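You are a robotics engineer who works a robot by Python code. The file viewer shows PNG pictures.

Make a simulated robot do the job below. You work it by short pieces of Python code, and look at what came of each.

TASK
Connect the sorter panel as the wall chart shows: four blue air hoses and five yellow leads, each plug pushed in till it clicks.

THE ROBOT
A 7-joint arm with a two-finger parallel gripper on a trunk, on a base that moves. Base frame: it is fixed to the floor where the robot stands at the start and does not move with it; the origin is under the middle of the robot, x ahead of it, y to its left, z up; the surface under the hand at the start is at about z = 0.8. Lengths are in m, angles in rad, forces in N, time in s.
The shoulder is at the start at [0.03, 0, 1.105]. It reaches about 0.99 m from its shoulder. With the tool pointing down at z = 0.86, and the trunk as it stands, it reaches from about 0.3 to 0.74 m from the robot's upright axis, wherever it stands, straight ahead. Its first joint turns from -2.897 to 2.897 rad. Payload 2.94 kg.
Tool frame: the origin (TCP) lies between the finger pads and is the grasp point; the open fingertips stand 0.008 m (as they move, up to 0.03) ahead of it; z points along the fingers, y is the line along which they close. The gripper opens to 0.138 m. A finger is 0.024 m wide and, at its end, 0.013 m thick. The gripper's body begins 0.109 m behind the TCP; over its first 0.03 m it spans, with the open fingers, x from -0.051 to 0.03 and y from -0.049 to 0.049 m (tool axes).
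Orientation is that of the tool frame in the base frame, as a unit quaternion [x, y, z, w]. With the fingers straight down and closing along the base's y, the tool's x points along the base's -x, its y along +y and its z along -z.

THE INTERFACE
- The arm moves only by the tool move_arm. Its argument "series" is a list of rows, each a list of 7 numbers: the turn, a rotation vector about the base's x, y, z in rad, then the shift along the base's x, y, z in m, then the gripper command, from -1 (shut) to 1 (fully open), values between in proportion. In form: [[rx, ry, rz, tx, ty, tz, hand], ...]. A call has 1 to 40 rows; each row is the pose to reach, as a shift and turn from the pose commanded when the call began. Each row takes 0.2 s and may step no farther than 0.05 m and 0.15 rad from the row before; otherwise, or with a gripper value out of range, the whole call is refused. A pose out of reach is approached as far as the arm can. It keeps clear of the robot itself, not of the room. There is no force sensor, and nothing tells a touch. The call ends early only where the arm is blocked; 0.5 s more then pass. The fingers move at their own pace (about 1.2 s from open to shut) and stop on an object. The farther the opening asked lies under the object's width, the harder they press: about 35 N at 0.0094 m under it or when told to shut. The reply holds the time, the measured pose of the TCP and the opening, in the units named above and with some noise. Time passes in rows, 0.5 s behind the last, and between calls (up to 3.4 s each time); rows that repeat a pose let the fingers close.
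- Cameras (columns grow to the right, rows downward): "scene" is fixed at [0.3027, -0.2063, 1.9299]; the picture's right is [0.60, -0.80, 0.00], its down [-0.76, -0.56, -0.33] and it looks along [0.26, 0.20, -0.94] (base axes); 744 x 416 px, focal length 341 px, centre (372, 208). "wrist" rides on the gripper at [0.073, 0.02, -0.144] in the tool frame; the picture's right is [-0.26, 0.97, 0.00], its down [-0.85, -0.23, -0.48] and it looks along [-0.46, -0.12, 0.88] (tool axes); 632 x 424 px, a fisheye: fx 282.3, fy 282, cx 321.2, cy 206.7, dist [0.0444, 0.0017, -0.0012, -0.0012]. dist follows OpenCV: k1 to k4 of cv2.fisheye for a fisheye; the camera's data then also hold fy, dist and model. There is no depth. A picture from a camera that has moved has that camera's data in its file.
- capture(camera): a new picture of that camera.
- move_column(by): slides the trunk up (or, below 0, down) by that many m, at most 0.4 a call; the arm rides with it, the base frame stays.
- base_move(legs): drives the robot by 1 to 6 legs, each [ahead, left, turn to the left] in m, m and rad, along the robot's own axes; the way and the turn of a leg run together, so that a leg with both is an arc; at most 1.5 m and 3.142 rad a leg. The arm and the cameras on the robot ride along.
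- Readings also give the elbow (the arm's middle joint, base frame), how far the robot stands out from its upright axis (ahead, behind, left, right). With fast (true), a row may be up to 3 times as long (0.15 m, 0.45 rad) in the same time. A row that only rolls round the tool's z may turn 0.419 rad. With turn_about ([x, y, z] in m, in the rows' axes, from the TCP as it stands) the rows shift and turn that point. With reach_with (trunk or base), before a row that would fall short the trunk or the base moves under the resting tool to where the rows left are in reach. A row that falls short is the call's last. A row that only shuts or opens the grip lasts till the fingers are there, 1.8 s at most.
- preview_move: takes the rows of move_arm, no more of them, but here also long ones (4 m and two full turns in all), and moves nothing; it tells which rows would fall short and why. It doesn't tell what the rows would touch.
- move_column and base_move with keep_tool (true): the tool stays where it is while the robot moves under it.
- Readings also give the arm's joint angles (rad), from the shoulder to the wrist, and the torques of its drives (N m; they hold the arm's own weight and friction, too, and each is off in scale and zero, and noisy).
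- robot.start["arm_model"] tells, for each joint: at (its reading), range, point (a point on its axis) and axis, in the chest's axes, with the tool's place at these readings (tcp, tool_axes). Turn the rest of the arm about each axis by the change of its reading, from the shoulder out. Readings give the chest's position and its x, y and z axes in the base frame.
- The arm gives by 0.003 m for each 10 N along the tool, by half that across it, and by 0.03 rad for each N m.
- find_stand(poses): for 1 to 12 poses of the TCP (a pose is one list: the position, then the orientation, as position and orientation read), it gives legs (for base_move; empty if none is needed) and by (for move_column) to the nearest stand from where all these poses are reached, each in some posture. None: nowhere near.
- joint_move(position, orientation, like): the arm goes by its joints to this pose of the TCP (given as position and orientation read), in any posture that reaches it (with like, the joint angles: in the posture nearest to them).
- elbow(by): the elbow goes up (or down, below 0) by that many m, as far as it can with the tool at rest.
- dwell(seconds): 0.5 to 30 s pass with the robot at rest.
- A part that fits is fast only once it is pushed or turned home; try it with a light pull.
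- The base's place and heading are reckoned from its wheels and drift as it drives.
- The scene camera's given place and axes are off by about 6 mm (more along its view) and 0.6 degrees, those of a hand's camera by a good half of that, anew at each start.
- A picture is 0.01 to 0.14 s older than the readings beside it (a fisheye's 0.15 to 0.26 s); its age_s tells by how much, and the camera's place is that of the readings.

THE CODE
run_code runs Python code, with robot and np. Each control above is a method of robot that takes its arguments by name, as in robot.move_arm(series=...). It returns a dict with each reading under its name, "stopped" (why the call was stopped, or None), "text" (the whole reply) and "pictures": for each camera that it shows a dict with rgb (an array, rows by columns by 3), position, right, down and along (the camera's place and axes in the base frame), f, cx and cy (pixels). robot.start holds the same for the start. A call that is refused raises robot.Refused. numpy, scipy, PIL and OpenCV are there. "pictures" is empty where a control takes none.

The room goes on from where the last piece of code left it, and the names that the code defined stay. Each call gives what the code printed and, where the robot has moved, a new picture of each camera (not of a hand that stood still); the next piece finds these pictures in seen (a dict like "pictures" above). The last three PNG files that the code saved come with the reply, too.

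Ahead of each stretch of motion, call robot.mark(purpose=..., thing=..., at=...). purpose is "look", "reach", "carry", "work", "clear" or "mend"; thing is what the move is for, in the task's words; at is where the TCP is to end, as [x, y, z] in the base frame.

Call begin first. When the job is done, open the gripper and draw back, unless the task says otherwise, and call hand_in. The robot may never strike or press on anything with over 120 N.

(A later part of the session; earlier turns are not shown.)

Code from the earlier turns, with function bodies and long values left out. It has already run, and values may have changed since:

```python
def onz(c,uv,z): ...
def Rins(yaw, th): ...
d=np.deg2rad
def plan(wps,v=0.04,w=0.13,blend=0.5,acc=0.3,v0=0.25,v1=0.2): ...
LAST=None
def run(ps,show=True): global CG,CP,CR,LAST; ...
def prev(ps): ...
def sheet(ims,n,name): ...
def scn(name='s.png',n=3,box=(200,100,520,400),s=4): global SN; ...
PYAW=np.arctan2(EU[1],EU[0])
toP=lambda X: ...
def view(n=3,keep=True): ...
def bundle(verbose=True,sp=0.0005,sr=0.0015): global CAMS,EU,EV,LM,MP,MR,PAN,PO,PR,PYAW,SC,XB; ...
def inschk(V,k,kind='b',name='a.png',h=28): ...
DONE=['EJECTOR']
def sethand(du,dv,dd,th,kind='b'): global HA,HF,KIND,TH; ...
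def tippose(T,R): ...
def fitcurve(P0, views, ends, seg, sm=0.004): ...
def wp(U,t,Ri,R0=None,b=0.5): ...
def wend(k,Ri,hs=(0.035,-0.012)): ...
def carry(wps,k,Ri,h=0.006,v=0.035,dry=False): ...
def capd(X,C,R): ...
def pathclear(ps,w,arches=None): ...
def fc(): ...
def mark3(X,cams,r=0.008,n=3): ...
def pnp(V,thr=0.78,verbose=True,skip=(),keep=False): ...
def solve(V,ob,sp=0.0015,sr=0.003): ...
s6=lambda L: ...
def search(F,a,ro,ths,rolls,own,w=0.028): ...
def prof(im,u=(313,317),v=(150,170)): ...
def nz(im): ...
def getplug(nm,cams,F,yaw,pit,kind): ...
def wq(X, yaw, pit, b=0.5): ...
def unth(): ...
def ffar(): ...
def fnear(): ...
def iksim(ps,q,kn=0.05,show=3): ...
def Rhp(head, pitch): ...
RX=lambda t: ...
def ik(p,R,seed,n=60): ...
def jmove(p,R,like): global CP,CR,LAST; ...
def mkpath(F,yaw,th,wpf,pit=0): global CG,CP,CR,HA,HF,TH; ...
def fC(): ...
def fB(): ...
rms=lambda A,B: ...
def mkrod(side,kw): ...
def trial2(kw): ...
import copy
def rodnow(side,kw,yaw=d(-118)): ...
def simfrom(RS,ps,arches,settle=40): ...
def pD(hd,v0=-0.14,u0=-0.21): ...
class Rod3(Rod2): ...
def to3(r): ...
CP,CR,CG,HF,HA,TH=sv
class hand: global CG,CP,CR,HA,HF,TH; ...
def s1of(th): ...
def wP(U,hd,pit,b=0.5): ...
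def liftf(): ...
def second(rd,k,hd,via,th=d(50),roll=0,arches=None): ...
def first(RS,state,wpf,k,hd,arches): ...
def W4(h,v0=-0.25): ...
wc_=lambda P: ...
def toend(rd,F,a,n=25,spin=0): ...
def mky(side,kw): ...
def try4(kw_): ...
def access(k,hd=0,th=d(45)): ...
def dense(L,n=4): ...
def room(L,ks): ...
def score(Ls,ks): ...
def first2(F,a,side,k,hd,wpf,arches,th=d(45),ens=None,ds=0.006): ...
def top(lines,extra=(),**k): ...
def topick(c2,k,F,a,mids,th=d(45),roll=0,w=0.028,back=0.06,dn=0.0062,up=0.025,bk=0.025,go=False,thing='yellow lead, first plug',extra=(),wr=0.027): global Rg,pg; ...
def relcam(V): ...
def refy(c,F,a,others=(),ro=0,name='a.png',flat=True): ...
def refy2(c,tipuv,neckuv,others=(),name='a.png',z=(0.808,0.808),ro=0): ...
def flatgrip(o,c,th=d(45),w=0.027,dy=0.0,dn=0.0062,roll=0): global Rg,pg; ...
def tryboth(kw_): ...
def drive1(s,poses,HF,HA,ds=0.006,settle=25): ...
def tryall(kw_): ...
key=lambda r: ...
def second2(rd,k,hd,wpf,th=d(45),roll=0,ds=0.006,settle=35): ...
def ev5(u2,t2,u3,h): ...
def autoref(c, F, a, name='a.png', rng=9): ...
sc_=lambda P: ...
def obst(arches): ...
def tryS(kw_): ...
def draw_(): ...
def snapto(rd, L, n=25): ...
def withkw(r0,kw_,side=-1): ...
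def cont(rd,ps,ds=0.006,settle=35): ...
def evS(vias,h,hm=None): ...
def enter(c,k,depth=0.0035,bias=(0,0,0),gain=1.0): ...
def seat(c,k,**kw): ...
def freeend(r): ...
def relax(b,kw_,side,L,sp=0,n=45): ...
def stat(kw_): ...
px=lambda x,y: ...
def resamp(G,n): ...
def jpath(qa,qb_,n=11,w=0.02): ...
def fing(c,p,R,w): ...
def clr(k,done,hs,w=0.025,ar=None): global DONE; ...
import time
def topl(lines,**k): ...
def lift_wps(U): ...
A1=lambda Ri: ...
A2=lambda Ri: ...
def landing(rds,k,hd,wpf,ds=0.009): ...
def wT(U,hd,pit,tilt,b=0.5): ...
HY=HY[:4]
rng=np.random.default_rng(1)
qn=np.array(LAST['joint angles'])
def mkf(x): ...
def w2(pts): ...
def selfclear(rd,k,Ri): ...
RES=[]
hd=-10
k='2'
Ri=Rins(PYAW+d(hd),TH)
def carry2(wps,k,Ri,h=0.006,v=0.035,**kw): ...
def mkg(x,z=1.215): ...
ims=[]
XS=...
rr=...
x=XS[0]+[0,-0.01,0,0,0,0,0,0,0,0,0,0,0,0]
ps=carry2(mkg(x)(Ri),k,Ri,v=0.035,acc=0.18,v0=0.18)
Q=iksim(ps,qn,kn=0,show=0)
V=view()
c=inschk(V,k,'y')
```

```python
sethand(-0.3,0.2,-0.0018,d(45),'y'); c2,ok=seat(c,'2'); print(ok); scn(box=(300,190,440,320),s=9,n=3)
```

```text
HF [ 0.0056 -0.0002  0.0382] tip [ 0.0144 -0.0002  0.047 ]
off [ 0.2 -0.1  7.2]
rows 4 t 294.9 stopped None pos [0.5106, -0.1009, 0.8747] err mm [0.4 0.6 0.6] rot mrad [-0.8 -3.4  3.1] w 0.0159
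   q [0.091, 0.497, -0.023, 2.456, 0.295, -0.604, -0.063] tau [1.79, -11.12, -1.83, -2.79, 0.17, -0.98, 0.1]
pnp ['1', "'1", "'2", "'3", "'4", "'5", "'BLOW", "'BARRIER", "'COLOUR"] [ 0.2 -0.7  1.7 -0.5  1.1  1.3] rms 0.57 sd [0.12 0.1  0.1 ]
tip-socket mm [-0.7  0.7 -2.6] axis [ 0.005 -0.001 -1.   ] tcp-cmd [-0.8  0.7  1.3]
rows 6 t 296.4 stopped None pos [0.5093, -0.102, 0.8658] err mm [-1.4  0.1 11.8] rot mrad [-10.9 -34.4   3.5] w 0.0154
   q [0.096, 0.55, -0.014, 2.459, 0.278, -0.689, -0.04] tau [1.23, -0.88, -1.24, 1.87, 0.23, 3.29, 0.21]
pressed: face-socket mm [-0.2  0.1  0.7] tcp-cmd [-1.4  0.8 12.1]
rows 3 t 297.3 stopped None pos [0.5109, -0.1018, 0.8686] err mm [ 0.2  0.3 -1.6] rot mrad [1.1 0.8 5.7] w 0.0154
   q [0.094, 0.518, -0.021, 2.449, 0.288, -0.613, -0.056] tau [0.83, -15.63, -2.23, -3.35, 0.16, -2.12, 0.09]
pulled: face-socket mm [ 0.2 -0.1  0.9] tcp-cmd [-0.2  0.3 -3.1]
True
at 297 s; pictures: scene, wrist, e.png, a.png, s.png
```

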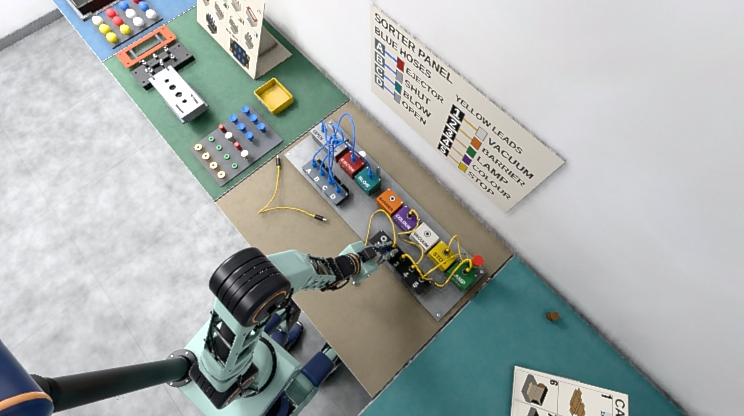

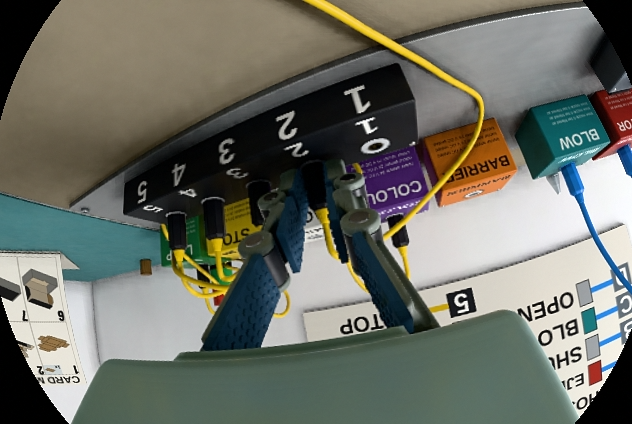

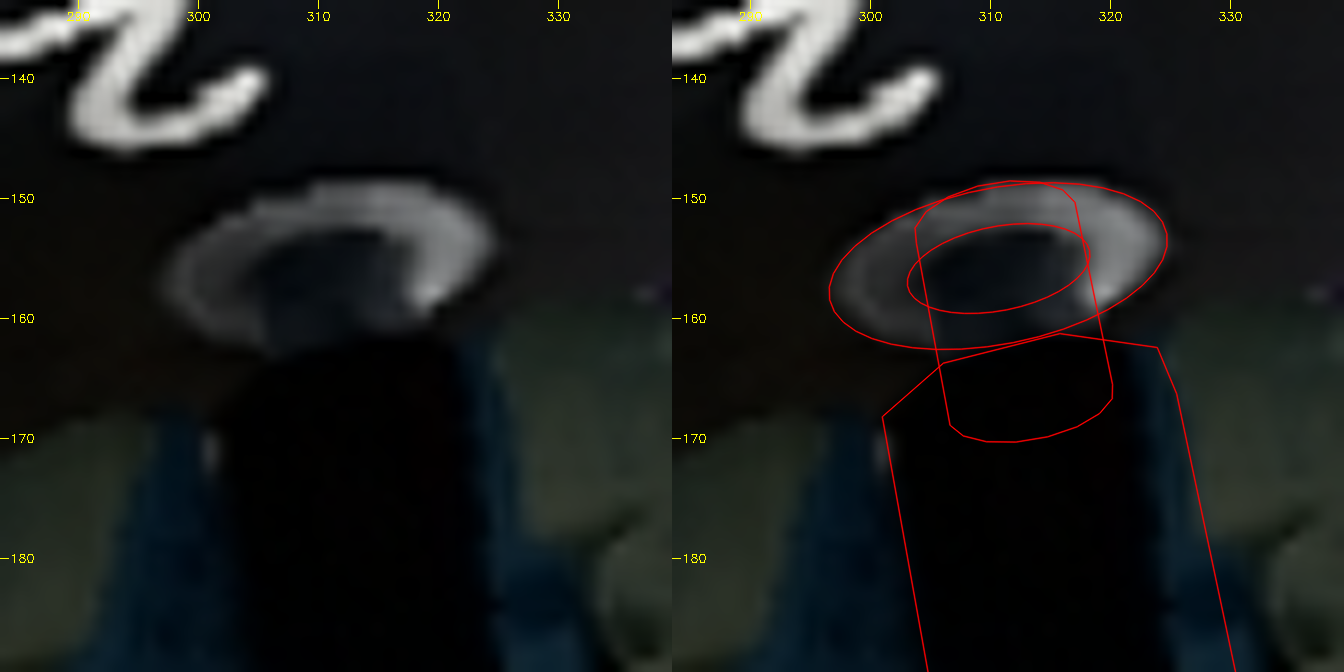

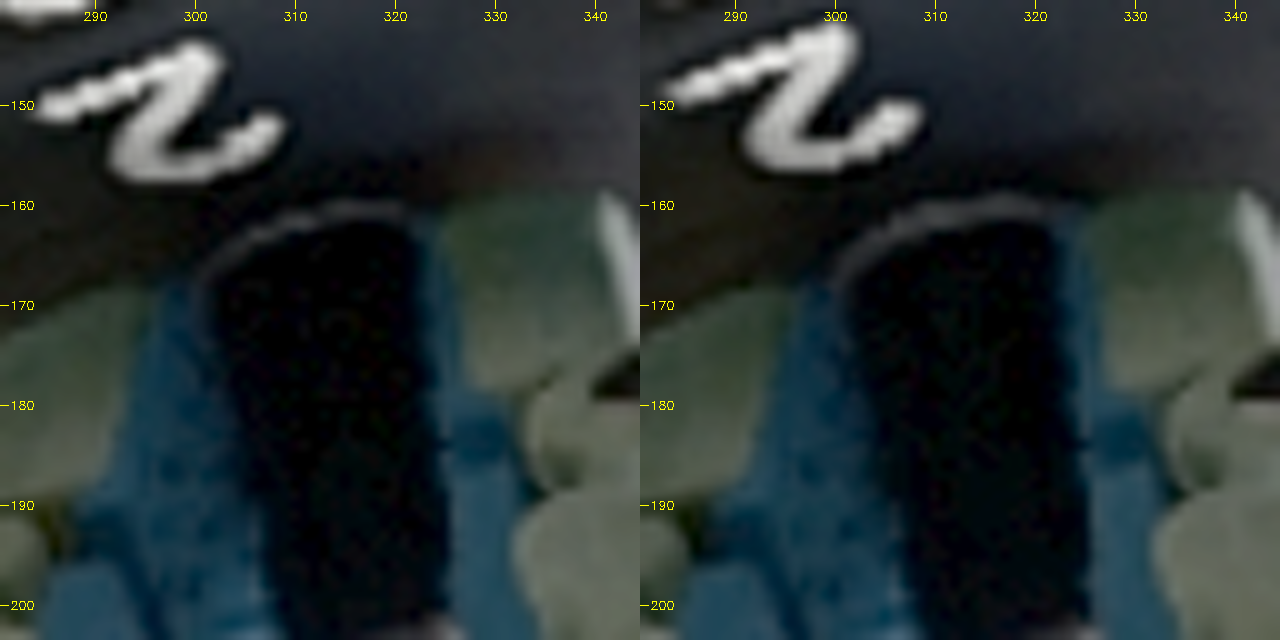

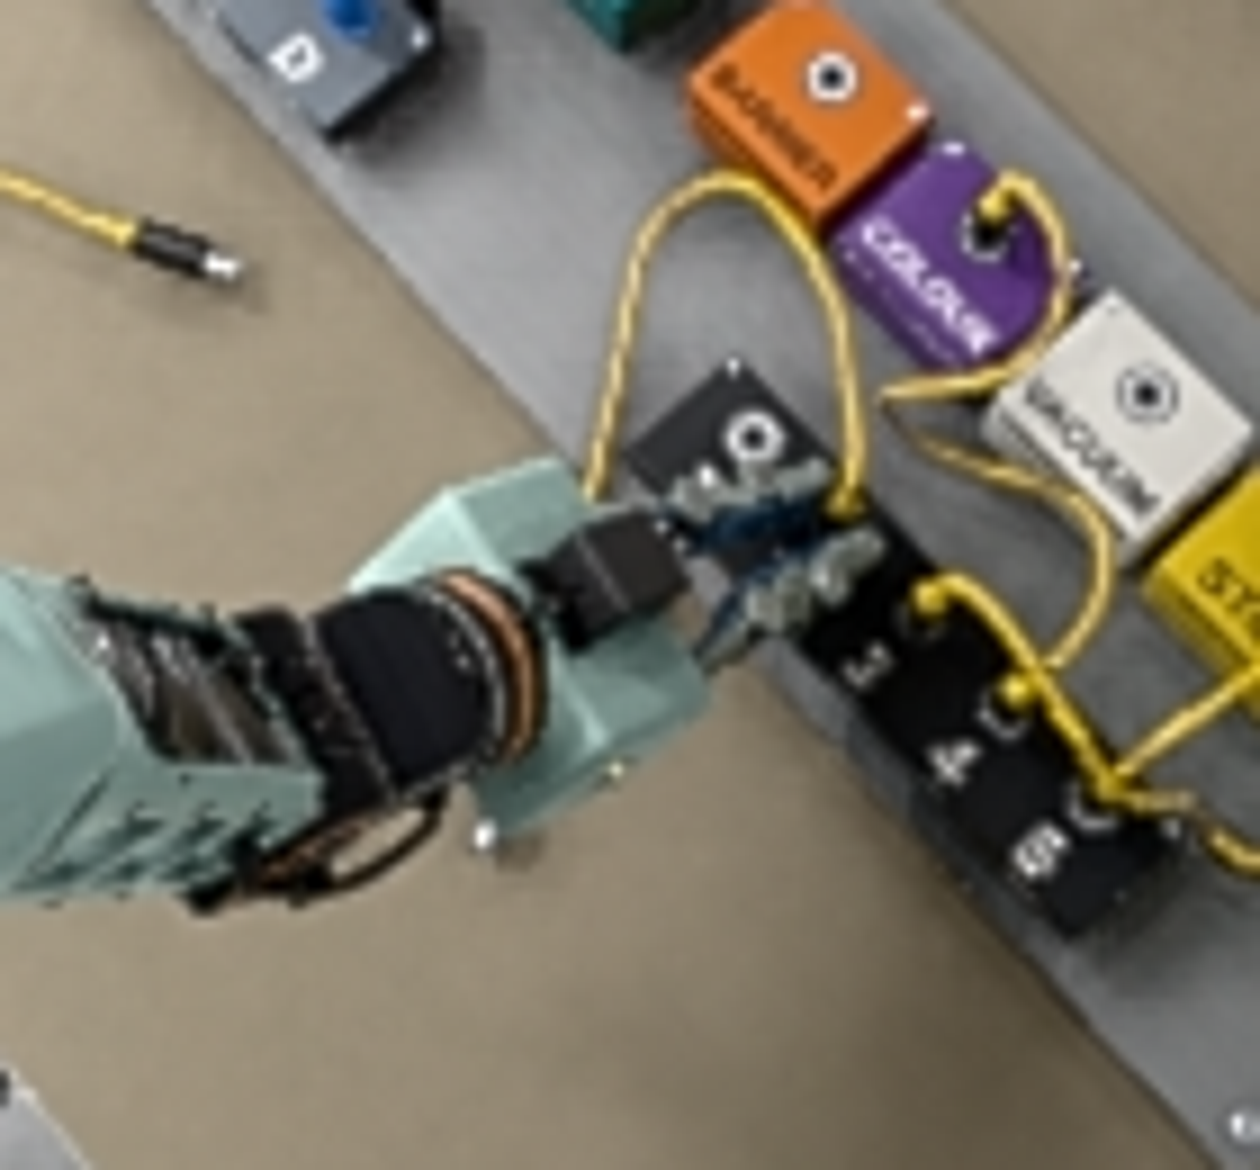

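```python
DONE.append('2'); px=lambda x,y:(300+x/9-0.44,190+y/9-0.44)
T=onz(SN,np.array(px(483,840)),0.81); print(toP(T))
sp=[px(*p) for p in [(850,495),(852,400),(835,300),(790,222),(725,180),(670,205),(637,260),(615,380),(595,490)]]
wpx=[(305,0),(350,22),(400,48),(450,76),(478,94),(481,118),(465,155),(430,197),(392,232),(328,240),(340,260),(358,280)]
zs=[0.885,0.91,0.90,0.87,0.84,0.82,0.812,0.81,0.81]
G=np.array([onz(SN,np.array(p),z) for p,z in zip(sp,zs)]); G[0]=LM['2']+[0,0,0.04]; dirn=(T-G[-1]); dirn[2]=0; dirn/=np.linalg.norm(dirn); G=np.vstack([G,T-0.05*dirn]); P0,Ls=resamp(G,25); print(Ls)
P=fitcurve(P0,[(SN,sp),(c2,wpx)],{0:(LM['2']+[0,0,0.04],0.001),1:(LM['2']+[0,0,0.056],0.003),24:(np.r_[(T-0.05*dirn)[:2],0.808],0.004)},0.385/24); print(toP(P).round(3))
a=T-P[-3]; a[2]=0; a/=np.linalg.norm(a); F=np.r_[(T-0.010*a)[:2],0.808]; print(F,np.rad2deg(np.arctan2(a[1],a[0])))
L2=np.vstack([LM['2'],P,F])
ps=topick(c2,'2',F,a,[([-0.11,-0.23,0.93],0.45)],w=0.034,back=0.055,wr=0.025,up=0.03,extra=[L2])
```

```text
[-0.1673 -0.2645  0.81  ]
0.40815772030475095
cost 33.8 len 0.409025793973332
[[ 0.    -0.271  0.875]
 [-0.    -0.269  0.891]
 [ 0.004 -0.264  0.906]
 [ 0.013 -0.259  0.915]
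 [ 0.025 -0.25   0.911]
 [ 0.034 -0.242  0.899]
 [ 0.041 -0.232  0.886]
 [ 0.047 -0.219  0.876]
 [ 0.053 -0.205  0.869]
 [ 0.059 -0.19   0.861]
 [ 0.062 -0.176  0.851]
 [ 0.062 -0.162  0.841]
 [ 0.056 -0.149  0.832]
 [ 0.043 -0.14   0.824]
 [ 0.027 -0.139  0.817]
 [ 0.011 -0.143  0.813]
 [-0.003 -0.153  0.811]
 [-0.016 -0.166  0.81 ]
 [-0.029 -0.178  0.809]
 [-0.042 -0.188  0.809]
 [-0.056 -0.199  0.808]
 [-0.07  -0.209  0.808]
 [-0.084 -0.22   0.809]
 [-0.099 -0.229  0.809]
 [-0.115 -0.237  0.809]]
[ 0.378  -0.0705  0.808 ] -162.2317064985089
16 every row is in reach
min clear [finger-box, body-box, plugs, cables] [44.5 85.8 37.6 31.4] at [ 0 13  0 13] of 14 max reach 0.58
grip [ 2.4 38.  30.5 17.9]
[[ 0.09  0.49 -0.02  2.47  0.3  -0.61 -0.06  0.  ]
 [-0.26  0.25 -0.36  2.47  0.73 -0.12 -0.56  0.  ]
 [-0.92  0.52 -1.14  2.22  0.63  0.59 -0.54  0.  ]
 [-0.75  0.73 -1.02  1.93  0.5   1.04 -0.57  0.  ]
 [-0.57  0.98 -0.88  1.6   0.4   1.4  -0.65  0.  ]
 [-0.5   1.11 -0.83  1.44  0.34  1.57 -0.69  0.  ]]
[-0.5   1.17 -0.79  1.49  0.38  1.47 -0.69  0.  ]
at 297 s; pictures: scene, wrist
```

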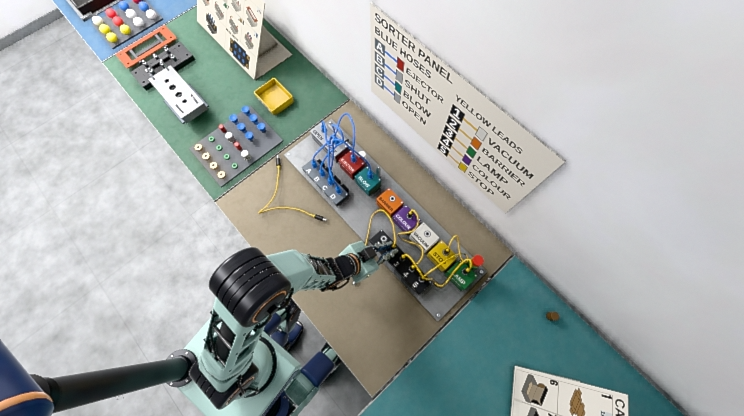

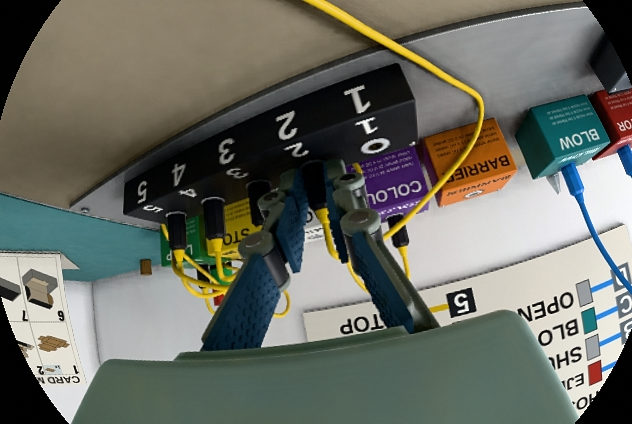

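```python
V=topick(c2,'2',F,a,[([-0.10,-0.235,0.92],0.5)],w=0.032,back=0.045,wr=0.025,up=0.03,extra=[L2],go=True,thing='yellow lead 2, second plug')
c=relcam(V); o=autoref(c,F,a,rng=12)
```

```text
16 every row is in reach
min clear [finger-box, body-box, plugs, cables] [36.7 85.8 30.7 30.6] at [ 0 13  0  0] of 14 max reach 0.58
grip [ 2.4 38.  30.5 17.2]
rows 16 t 301.7 stopped None pos [0.4268, -0.0548, 0.878] err mm [ 1.3  0.4 -0.3] rot mrad [ 2.7  4.6 -2.8] w 0.0316
   q [-0.466, 1.084, -0.757, 1.433, 0.29, 1.566, -0.646] tau [1.26, -18.61, -6.93, -2.88, -0.68, 1.24, 0.14]
F [ 0.3788 -0.0705  0.8082] tip [ 0.3669 -0.0742  0.8072] yaw -163.0 pit -4.7 roll 2.9 sd [0.08 0.07 0.1 ] [0.3 0.1 0.7] res 3.5
shift mm [ 0.8 -0.   0.2]
at 302 s; pictures: scene, wrist, a.png
```

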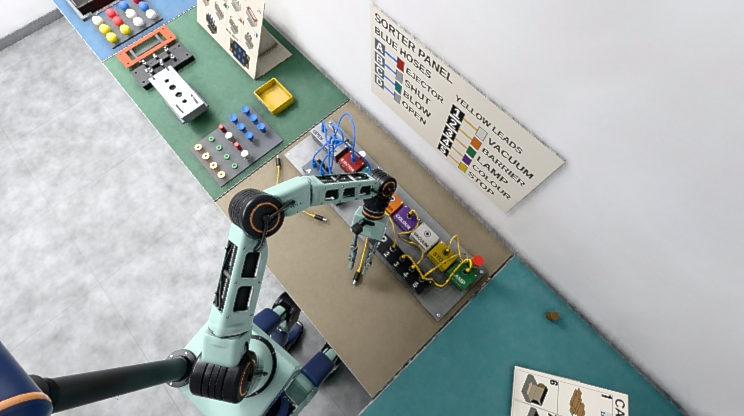

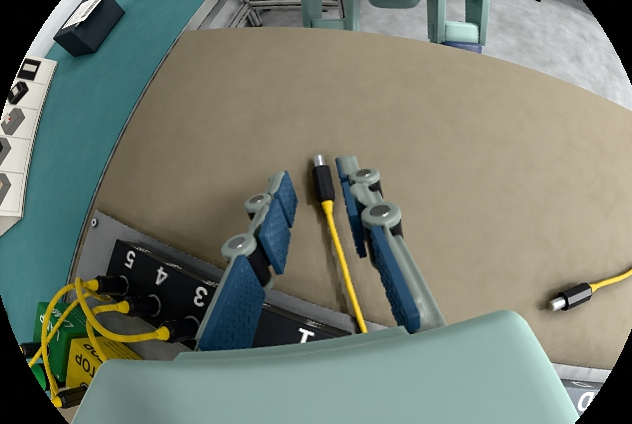

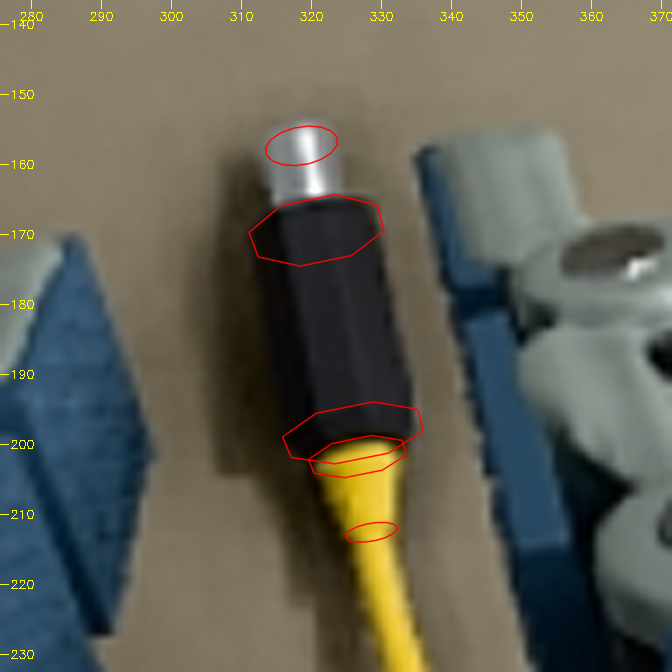

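```python
V,c=flatgrip(o,c,w=0.032,dy=0.0003); scn(box=(330,170,490,320),s=8,n=2)
```

```text
[ 2.4 38.  28.8 70.6]
rows 7 t 303.7 stopped None pos [0.4093, -0.0595, 0.8305] err mm [-0.2  1.2 -0.1] rot mrad [1.6 3.6 1.6] w 0.0157
   q [-0.452, 1.141, -0.717, 1.482, 0.318, 1.464, -0.634] tau [0.77, -18.61, -6.5, -1.89, -0.67, 1.22, 0.07]
pnp ["'3", "'4", "'5"] [ 0.1  1.  -0.1 -0.6  0.2  0.5] rms 0.27 sd [0.31 0.51 0.66]
F in tool [ 0.0068 -0.0008  0.0389] theta 44.8 ay 0.002
du,dv [-0.5 -1.7] dd -1.5
at 304 s; pictures: scene, wrist, a.png, s.png
```

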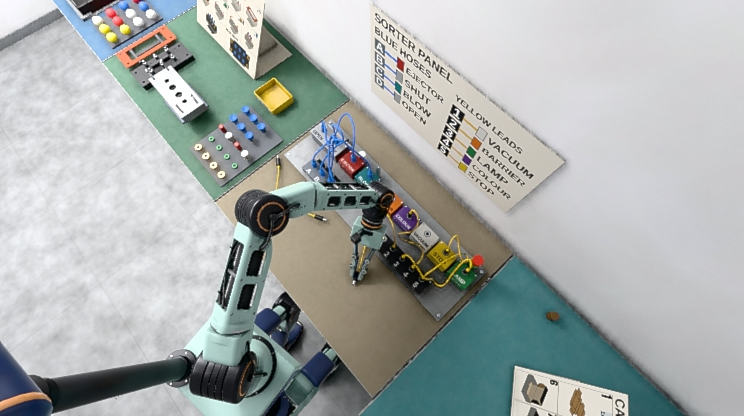

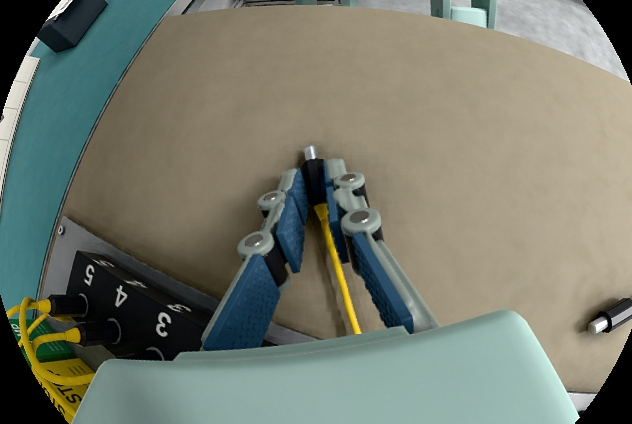

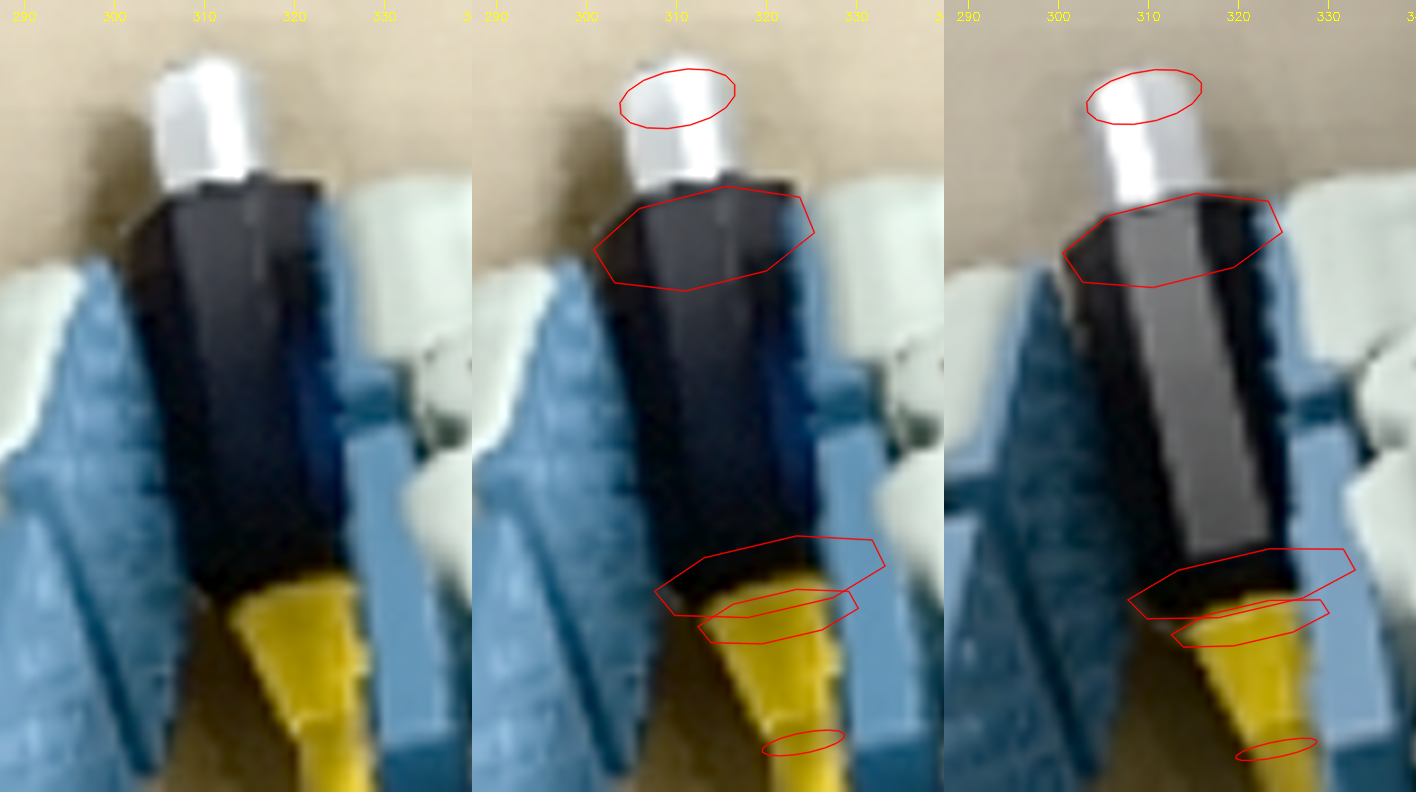

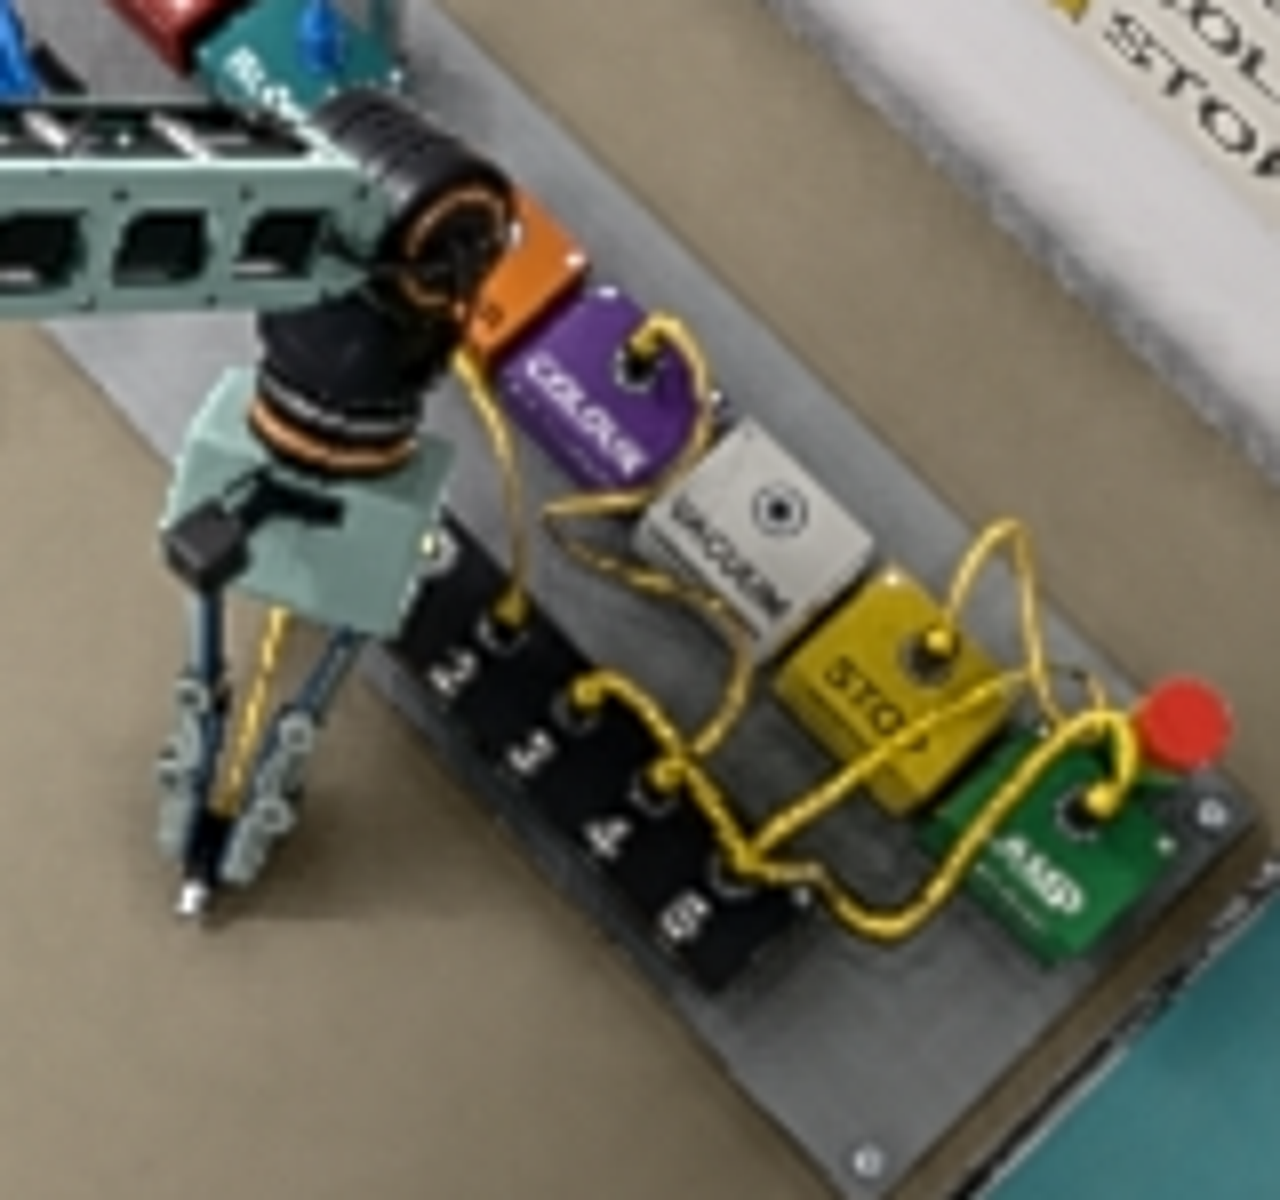

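```python
sethand(-0.3,-3.0,-0.0012,d(45),'y')
Fh=CP+CR@HF; ah=CR@HA
Tn,_=resamp(np.vstack([LM['2']+[0,0,0.03],P[:-1],Fh-0.04*ah,Fh-0.03*ah]),21); Lt=np.vstack([LM['2'],Tn,Fh,Fh+0.012*ah])
RR=[]
for rd in RES[5]:
    rd=copy.deepcopy(rd); rd.gc=None; snapto(rd,Lt,n=40)
    for _ in range(30): rd.step(rd.p0,rd.R0,it=3)
    RR.append(rd)
def sec(rd,k,Ri,wps,ds=0.008,settle=25):
    rd=copy.deepcopy(rd); ps=[(CP,CR,-1)]+plan(wps+wend(k,Ri),v=0.05); rd.drive2(ps,HF,HA,ds=ds,settle=settle); return rd
U=toP(CP+CR@(HF+0.0125*HA)); print(U)
def ownroom(rd,k,Ri):
    X=dense(rd.held[1:-6]); S=LM[k]; y=Ri[:,1]; b=-Ri[:,2]*[1,1,0]*0.02
    C=np.array([[S-0.021*y+[0,0,0.003],S+0.021*y+[0,0,0.003]],[S-0.021*y+b+[0,0,0.012],S+0.021*y+b+[0,0,0.012]]]); return capd(X,C,np.array([0.009,0.009])).min()
def f2(x,Ri): return [wp(U+[0,0,0.05],0.1,Ri),wp([x[0],x[1],x[2]],x[3],Ri),wp([x[4],x[5],x[6]],1,Ri)]
lo=np.array([-0.12,-0.24,0.87,0.4,0.02,-0.2,0.905,-25]); hi=np.array([-0.03,-0.08,0.99,0.9,0.17,-0.08,0.99,15])
S2=[]; t0=time.time()
while time.time()-t0<150:
    x=lo+(hi-lo)*rng.random(len(lo)); Ri=Rins(PYAW+d(x[7]),TH); out=[sec(rd,'BARRIER',Ri,f2(x,Ri),ds=0.01,settle=18) for rd in (RR[1],RR[2])]
    sc=score([r.line() for r in out],['1','VACUUM']); ow=np.array([ownroom(r,'BARRIER',Ri) for r in out]); S2.append((sc.mean()+(np.maximum(0,0.02-ow)**2).mean()*1e4,x,sc,ow,[r.line() for r in out]))
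S2.sort(key=lambda s:s[0]); print(len(S2))
for s_ in S2[:12]: print(round(s_[0],2),s_[1].round(2).tolist(),s_[2].round(1),s_[3].round(3))
sheet([topl(s_[4],u=(-0.08,0.22),v=(-0.38,-0.02),s=800)[:245,:490] for s_ in S2[:11]]+[topl([r.line() for r in RR]+[Lt],u=(-0.2,0.1),v=(-0.38,-0.02),s=800)[:245,:490]],4,'a.png')
```

```text
HF [0.0075 0.0003 0.0394] tip [0.0163 0.0003 0.0483]
[-0.1699 -0.2652  0.808 ]
49
0.0 [-0.07, -0.14, 0.98, 0.54, 0.13, -0.12, 0.95, -20.46] [0. 0.] [0.071 0.076]
0.0 [-0.05, -0.1, 0.94, 0.6, 0.16, -0.16, 0.99, 10.7] [0. 0.] [0.057 0.055]
0.0 [-0.08, -0.24, 0.93, 0.41, 0.09, -0.12, 0.98, -24.7] [0. 0.] [0.074 0.075]
0.0 [-0.12, -0.21, 0.99, 0.56, 0.07, -0.14, 0.96, 12.88] [0. 0.] [0.077 0.073]
0.0 [-0.04, -0.09, 0.94, 0.58, 0.13, -0.11, 0.98, 13.28] [0. 0.] [0.041 0.053]
0.0 [-0.06, -0.16, 0.92, 0.74, 0.09, -0.18, 0.99, -24.9] [0. 0.] [0.065 0.066]
0.0 [-0.03, -0.09, 0.94, 0.63, 0.04, -0.1, 0.97, -22.85] [0. 0.] [0.071 0.076]
0.0 [-0.12, -0.12, 0.96, 0.53, 0.07, -0.12, 0.91, 7.75] [0. 0.] [0.065 0.055]
0.0 [-0.11, -0.16, 0.98, 0.64, 0.13, -0.16, 0.91, 12.83] [0. 0.] [0.062 0.053]
0.0 [-0.1, -0.11, 0.96, 0.44, 0.13, -0.17, 0.97, -17.68] [0. 0.] [0.065 0.071]
0.0 [-0.09, -0.23, 0.98, 0.44, 0.12, -0.11, 0.94, 4.24] [0. 0.] [0.059 0.06 ]
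0.0 [-0.06, -0.17, 0.99, 0.65, 0.14, -0.12, 0.94, -10.3] [0. 0.] [0.074 0.073]
at 304 s; pictures: a.png
```

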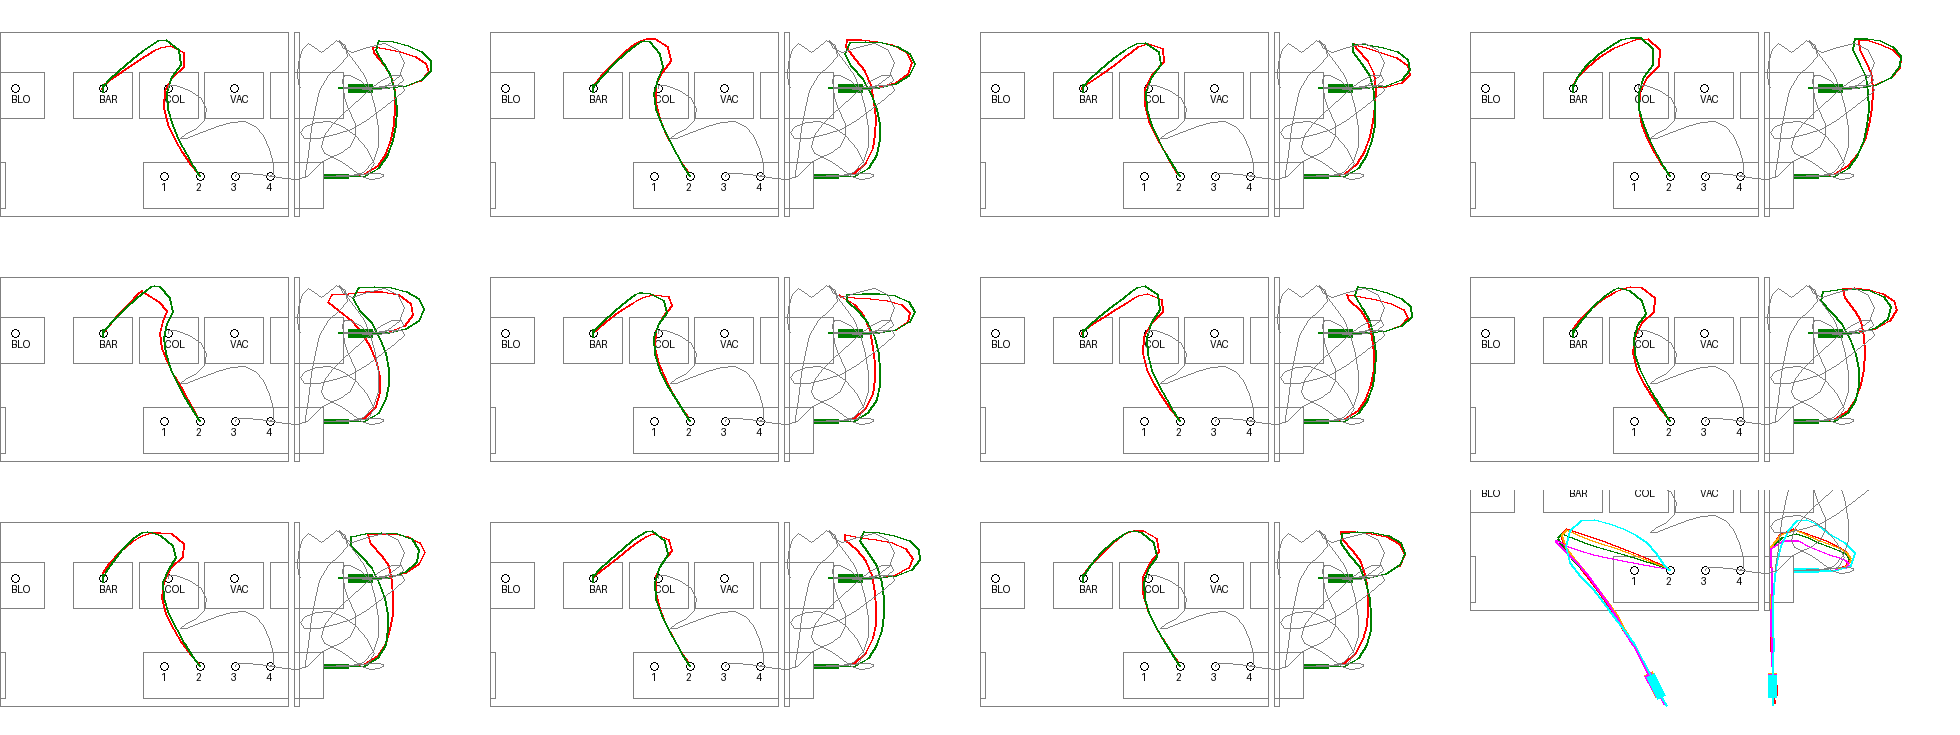

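```python
for s_ in S2[12:]: print(round(s_[0],1),s_[1].round(2).tolist(),s_[2].round(1),s_[3].round(3),[toP(L)[:,1].min().round(2) for L in s_[4]])
CAND=[np.array(x) for x in ([-0.09,-0.15,0.95,0.55,0.09,-0.125,0.94,0],[-0.09,-0.14,0.95,0.55,0.08,-0.12,0.93,-10],[-0.09,-0.13,0.93,0.55,0.08,-0.11,0.93,5],[-0.09,-0.16,0.96,0.55,0.11,-0.125,0.95,-10])]
ims=[]
for x in CAND:
    Ri=Rins(PYAW+d(x[7]),TH); out=[sec(rd,'BARRIER',Ri,f2(x,Ri)) for rd in RR]; print(score([r.line() for r in out],['1','VACUUM']).round(1),np.round([ownroom(r,'BARRIER',Ri) for r in out],3))
    ims.append(topl([r.line() for r in out],u=(-0.08,0.22),v=(-0.38,-0.02),s=800)[:245,:490])
sheet(ims,4,'a.png')
```

```text
0.0 [-0.09, -0.18, 0.94, 0.85, 0.13, -0.19, 0.97, 0.26] [0. 0.] [0.074 0.071] [np.float64(-0.27), np.float64(-0.27)]
0.0 [-0.03, -0.24, 0.94, 0.81, 0.11, -0.14, 0.97, -15.33] [0. 0.] [0.069 0.074] [np.float64(-0.27), np.float64(-0.27)]
0.0 [-0.07, -0.15, 0.92, 0.53, 0.06, -0.2, 0.97, -20.15] [0. 0.] [0.061 0.058] [np.float64(-0.27), np.float64(-0.27)]
0.0 [-0.11, -0.21, 0.96, 0.78, 0.16, -0.2, 0.96, -5.46] [0. 0.] [0.064 0.067] [np.float64(-0.27), np.float64(-0.27)]
0.0 [-0.09, -0.12, 0.93, 0.51, 0.11, -0.12, 0.99, -9.66] [0. 0.] [0.061 0.074] [np.float64(-0.27), np.float64(-0.27)]
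0.0 [-0.06, -0.11, 0.97, 0.53, 0.05, -0.19, 0.95, 6.18] [0. 0.] [0.062 0.057] [np.float64(-0.27), np.float64(-0.27)]
0.0 [-0.03, -0.23, 0.97, 0.84, 0.02, -0.17, 0.97, 14.83] [0. 0.] [0.063 0.065] [np.float64(-0.27), np.float64(-0.27)]
0.0 [-0.09, -0.22, 0.98, 0.78, 0.09, -0.19, 0.93, 8.06] [0. 0.] [0.057 0.052] [np.float64(-0.27), np.float64(-0.27)]
0.0 [-0.08, -0.18, 0.97, 0.68, 0.11, -0.12, 0.93, -6.19] [0. 0.] [0.071 0.068] [np.float64(-0.27), np.float64(-0.27)]
0.3 [-0.1, -0.23, 0.9, 0.58, 0.1, -0.19, 0.97, -17.91] [0. 0.] [0.012 0.06 ] [np.float64(-0.27), np.float64(-0.27)]
1.5 [-0.09, -0.21, 0.94, 0.55, 0.04, -0.12, 0.97, 9.25] [3. 0.] [0.074 0.077] [np.float64(-0.31), np.float64(-0.27)]
1.6 [-0.11, -0.23, 0.92, 0.62, 0.13, -0.15, 0.95, -8.3] [0. 0.] [0.057 0.002] [np.float64(-0.27), np.float64(-0.27)]
1.7 [-0.08, -0.16, 0.96, 0.8, 0.04, -0.09, 0.95, -0.24] [3.3 0. ] [0.075 0.073] [np.float64(-0.31), np.float64(-0.27)]
1.9 [-0.04, -0.18, 0.95, 0.79, 0.09, -0.09, 0.92, 5.77] [0. 0.] [0.001 0.067] [np.float64(-0.27), np.float64(-0.27)]
2.0 [-0.09, -0.13, 0.96, 0.44, 0.11, -0.08, 0.95, -23.3] [0. 0.] [-0.     0.064] [np.float64(-0.27), np.float64(-0.27)]
2.3 [-0.08, -0.09, 0.94, 0.81, 0.16, -0.11, 0.95, -7.75] [4.6 0. ] [0.078 0.08 ] [np.float64(-0.31), np.float64(-0.27)]
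2.5 [-0.06, -0.22, 0.99, 0.83, 0.05, -0.12, 0.97, -10.34] [3.7 1.3] [0.077 0.075] [np.float64(-0.31), np.float64(-0.3)]
2.5 [-0.03, -0.09, 0.98, 0.62, 0.06, -0.17, 0.99, -2.08] [3.4 1.7] [0.076 0.072] [np.float64(-0.31), np.float64(-0.3)]
3.0 [-0.03, -0.2, 0.95, 0.66, 0.08, -0.14, 0.94, 2.15] [0. 0.] [ 0.055 -0.005] [np.float64(-0.27), np.float64(-0.27)]
3.6 [-0.05, -0.17, 0.96, 0.65, 0.09, -0.09, 0.93, 3.59] [0. 0.] [ 0.006 -0.003] [np.float64(-0.27), np.float64(-0.27)]
3.6 [-0.05, -0.15, 0.9, 0.51, 0.08, -0.17, 0.97, -24.61] [0. 0.] [ 0.011 -0.005] [np.float64(-0.27), np.float64(-0.27)]
5.3 [-0.07, -0.1, 0.95, 0.66, 0.13, -0.12, 0.93, -10.79] [0. 0.] [-0.001 -0.005] [np.float64(-0.27), np.float64(-0.27)]
5.4 [-0.04, -0.18, 0.87, 0.82, 0.12, -0.15, 0.91, 12.2] [0. 0.] [-0.003 -0.003] [np.float64(-0.27), np.float64(-0.27)]
5.4 [-0.09, -0.18, 0.94, 0.54, 0.13, -0.13, 0.94, -6.47] [0. 0.] [-0.    -0.006] [np.float64(-0.27), np.float64(-0.27)]
5.5 [-0.07, -0.17, 0.87, 0.84, 0.04, -0.1, 0.97, 2.94] [0. 0.] [ 0.001 -0.007] [np.float64(-0.27), np.float64(-0.27)]
5.6 [-0.06, -0.15, 0.96, 0.68, 0.16, -0.1, 0.92, -20.63] [0. 0.] [-0.001 -0.006] [np.float64(-0.27), np.float64(-0.27)]
5.6 [-0.08, -0.24, 0.93, 0.53, 0.09, -0.16, 0.92, -16.8] [0. 0.] [-0.004 -0.004] [np.float64(-0.27), np.float64(-0.27)]
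5.8 [-0.05, -0.08, 0.87, 0.58, 0.05, -0.15, 0.93, -18.78] [0. 0.] [-0.003 -0.005] [np.float64(-0.27), np.float64(-0.27)]
5.9 [-0.04, -0.15, 0.89, 0.51, 0.16, -0.19, 0.92, 4.57] [0. 0.] [-0.004 -0.005] [np.float64(-0.27), np.float64(-0.27)]
5.9 [-0.06, -0.13, 0.91, 0.61, 0.05, -0.17, 0.93, -18.28] [0. 0.] [-0.004 -0.005] [np.float64(-0.27), np.float64(-0.27)]
6.1 [-0.06, -0.15, 0.91, 0.69, 0.09, -0.15, 0.96, 11.14] [0. 0.] [-0.001 -0.008] [np.float64(-0.27), np.float64(-0.27)]
6.3 [-0.11, -0.15, 0.91, 0.44, 0.07, -0.12, 0.92, -1.31] [0. 0.] [-0.005 -0.006] [np.float64(-0.27), np.float64(-0.27)]
6.5 [-0.04, -0.2, 0.87, 0.85, 0.03, -0.08, 0.91, -24.7] [0. 0.] [-0.005 -0.006] [np.float64(-0.27), np.float64(-0.27)]
6.6 [-0.04, -0.2, 0.9, 0.67, 0.14, -0.15, 0.92, 14.36] [0. 0.] [-0.005 -0.006] [np.float64(-0.27), np.float64(-0.27)]
6.7 [-0.05, -0.23, 0.93, 0.58, 0.07, -0.11, 0.93, -20.83] [0. 0.] [-0.007 -0.005] [np.float64(-0.27), np.float64(-0.27)]
7.0 [-0.09, -0.11, 0.92, 0.52, 0.14, -0.2, 0.94, -15.15] [0. 0.] [-0.007 -0.006] [np.float64(-0.27), np.float64(-0.27)]
7.3 [-0.12, -0.14, 0.92, 0.48, 0.03, -0.09, 0.91, -18.06] [0. 0.] [-0.006 -0.008] [np.float64(-0.27), np.float64(-0.27)]
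[0. 0. 0. 0.] [ 0.003  0.004 -0.006 -0.007]
[0. 0. 0. 0.] [-0.    -0.002  0.001 -0.004]
[0. 0. 0. 0.] [-0.006 -0.004 -0.008 -0.006]
[0. 0. 0. 0.] [0.055 0.058 0.071 0.068]
at 304 s; pictures: a.png
```

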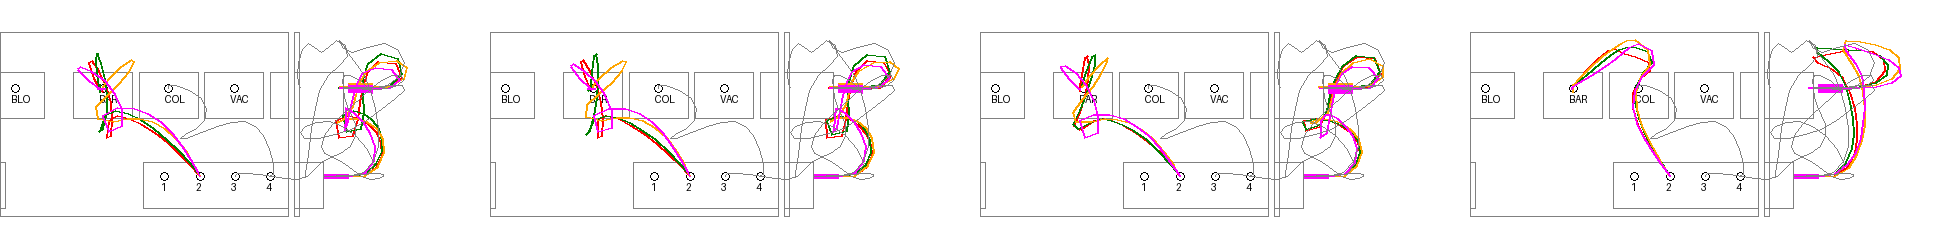

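```python
RS=list(RR)
for i,fk_ in ((0,0.65),(2,0.65),(1,1.4)):
    rd=copy.deepcopy(RR[i]); rd.kj=rd.kj*fk_; rd.k*=fk_
    for _ in range(20): rd.step(rd.p0,rd.R0,it=3)
    RS.append(rd)
CAND=[np.array(x) for x in ([-0.09,-0.17,0.98,0.55,0.115,-0.135,0.955,-5],[-0.09,-0.17,0.995,0.5,0.115,-0.14,0.96,-5],[-0.09,-0.18,0.98,0.55,0.12,-0.16,0.975,-5],[-0.10,-0.18,1.0,0.55,0.12,-0.16,0.945,0],[-0.09,-0.19,0.975,0.6,0.11,-0.18,0.96,-5],[-0.10,-0.16,1.01,0.45,0.13,-0.15,0.975,0])]
ims=[]; t0=time.time()
for x in CAND:
    Ri=Rins(PYAW+d(x[7]),TH); out=[sec(rd,'BARRIER',Ri,f2(x,Ri)) for rd in RS]; print(score([r.line() for r in out],['1','VACUUM']).round(1),np.round([ownroom(r,'BARRIER',Ri) for r in out],3),round(time.time()-t0))
    ims.append(topl([r.line() for r in out],u=(-0.08,0.22),v=(-0.38,-0.02),s=800)[:245,:490])
sheet(ims,3,'a.png')
```

```text
[0.  0.  0.  4.5 0.  0.  0.9] [0.057 0.075 0.073 0.078 0.037 0.055 0.086] 14
[0.  0.  0.  4.5 0.  0.  0.9] [0.064 0.077 0.076 0.078 0.038 0.055 0.086] 29
[0.  0.  0.  4.5 0.  0.  0.8] [0.066 0.077 0.077 0.078 0.049 0.055 0.087] 44
[0.  0.  0.  4.2 0.  0.  0.8] [0.054 0.072 0.07  0.077 0.035 0.053 0.086] 60
[0.  0.  0.  4.5 0.  0.  0.8] [0.056 0.072 0.071 0.078 0.038 0.054 0.087] 74
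[0.  4.  0.  4.2 0.  0.  0.8] [0.069 0.076 0.079 0.077 0.049 0.054 0.086] 88
at 304 s; pictures: a.png
```

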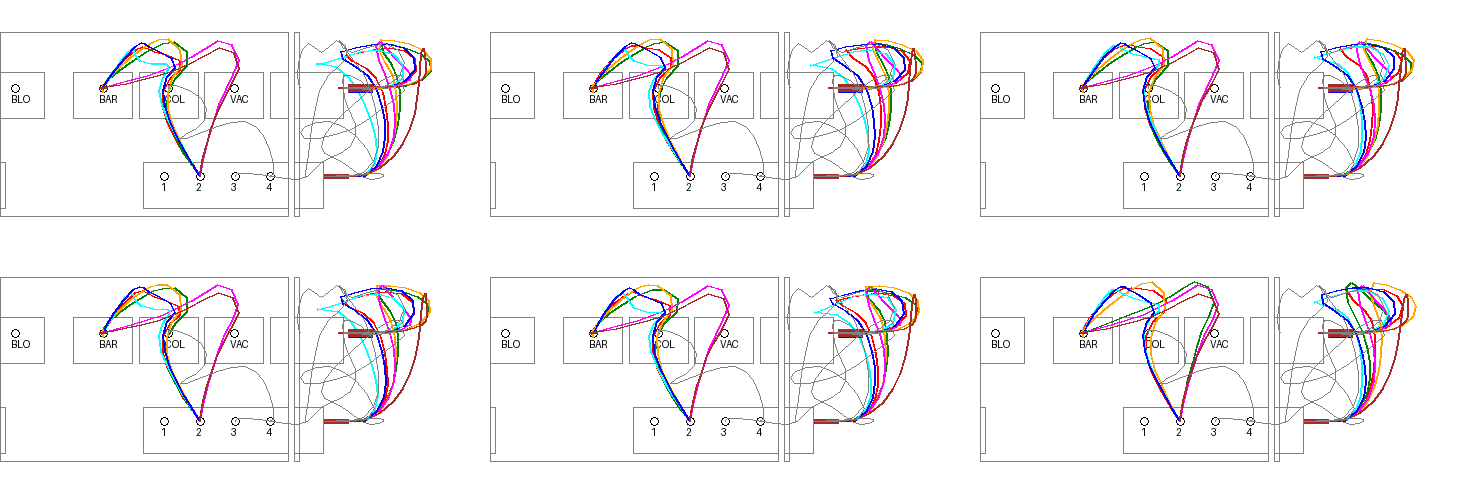

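```python
x=np.array([-0.09,-0.165,0.973,0.55,0.11,-0.13,0.953,-8]); Ri=Rins(PYAW+d(x[7]),TH); W=f2(x,Ri)
ps=carry(W,'BARRIER',Ri,dry=True,v=0.034); Q=iksim(ps,LAST['joint angles'],kn=0,show=4); pathclear(ps[2:],0.016)
assert Q[:,7].max()<1
V=carry(W,'BARRIER',Ri,v=0.034); c=inschk(V,'BARRIER','y'); scn(box=(330,160,490,310),s=8,n=2)
```

```text
21 every row is in reach
[[-0.46  1.11 -0.73  1.51  0.32  1.44 -0.63  0.  ]
 [-0.65  0.75 -0.89  1.76  0.36  1.26 -0.51  0.  ]
 [-0.95  0.49 -1.09  1.9   0.37  0.95 -0.23  0.  ]
 [-1.01  0.52 -1.08  1.98  0.54  0.43 -0.1   0.  ]
 [-0.6   0.59 -0.57  2.03  0.65 -0.13 -0.13  0.  ]
 [-0.52  0.63 -0.47  2.03  0.62 -0.19 -0.1   0.  ]]
[-0.52  0.63 -0.47  2.03  0.62 -0.19 -0.1   0.  ]
min clear [finger-box, body-box, plugs, cables] [ 23.2 108.6  51.6  52.2] at [18  0 18 18] of 19 max reach 0.533
21 every row is in reach
rows 21 t 308.2 stopped None pos [0.6406, -0.0053, 0.9122] err mm [-0.2 -1.   0.2] rot mrad [ 0.5  1.4 -0.7] w 0.0157
   q [-0.515, 0.628, -0.463, 2.032, 0.625, -0.194, -0.103] tau [0.94, -15.86, -4.09, -4.7, 0.0, -1.17, 0.2]
pnp ['1', 'BARRIER', "'1", "'2", "'3", "'EJECTOR", "'BLOW", "'BARRIER", "'COLOUR", "'STOP"] [ 0.6 -0.7  2.7 -0.6  0.2  0.5] rms 0.39 sd [0.12 0.09 0.08]
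tip-socket mm [-0.5 -0.3  8. ] axis [-0.001  0.002 -1.   ] tcp-cmd [-0.5 -0.4  1.5]
at 308 s; pictures: scene, wrist, a.png, s.png
```

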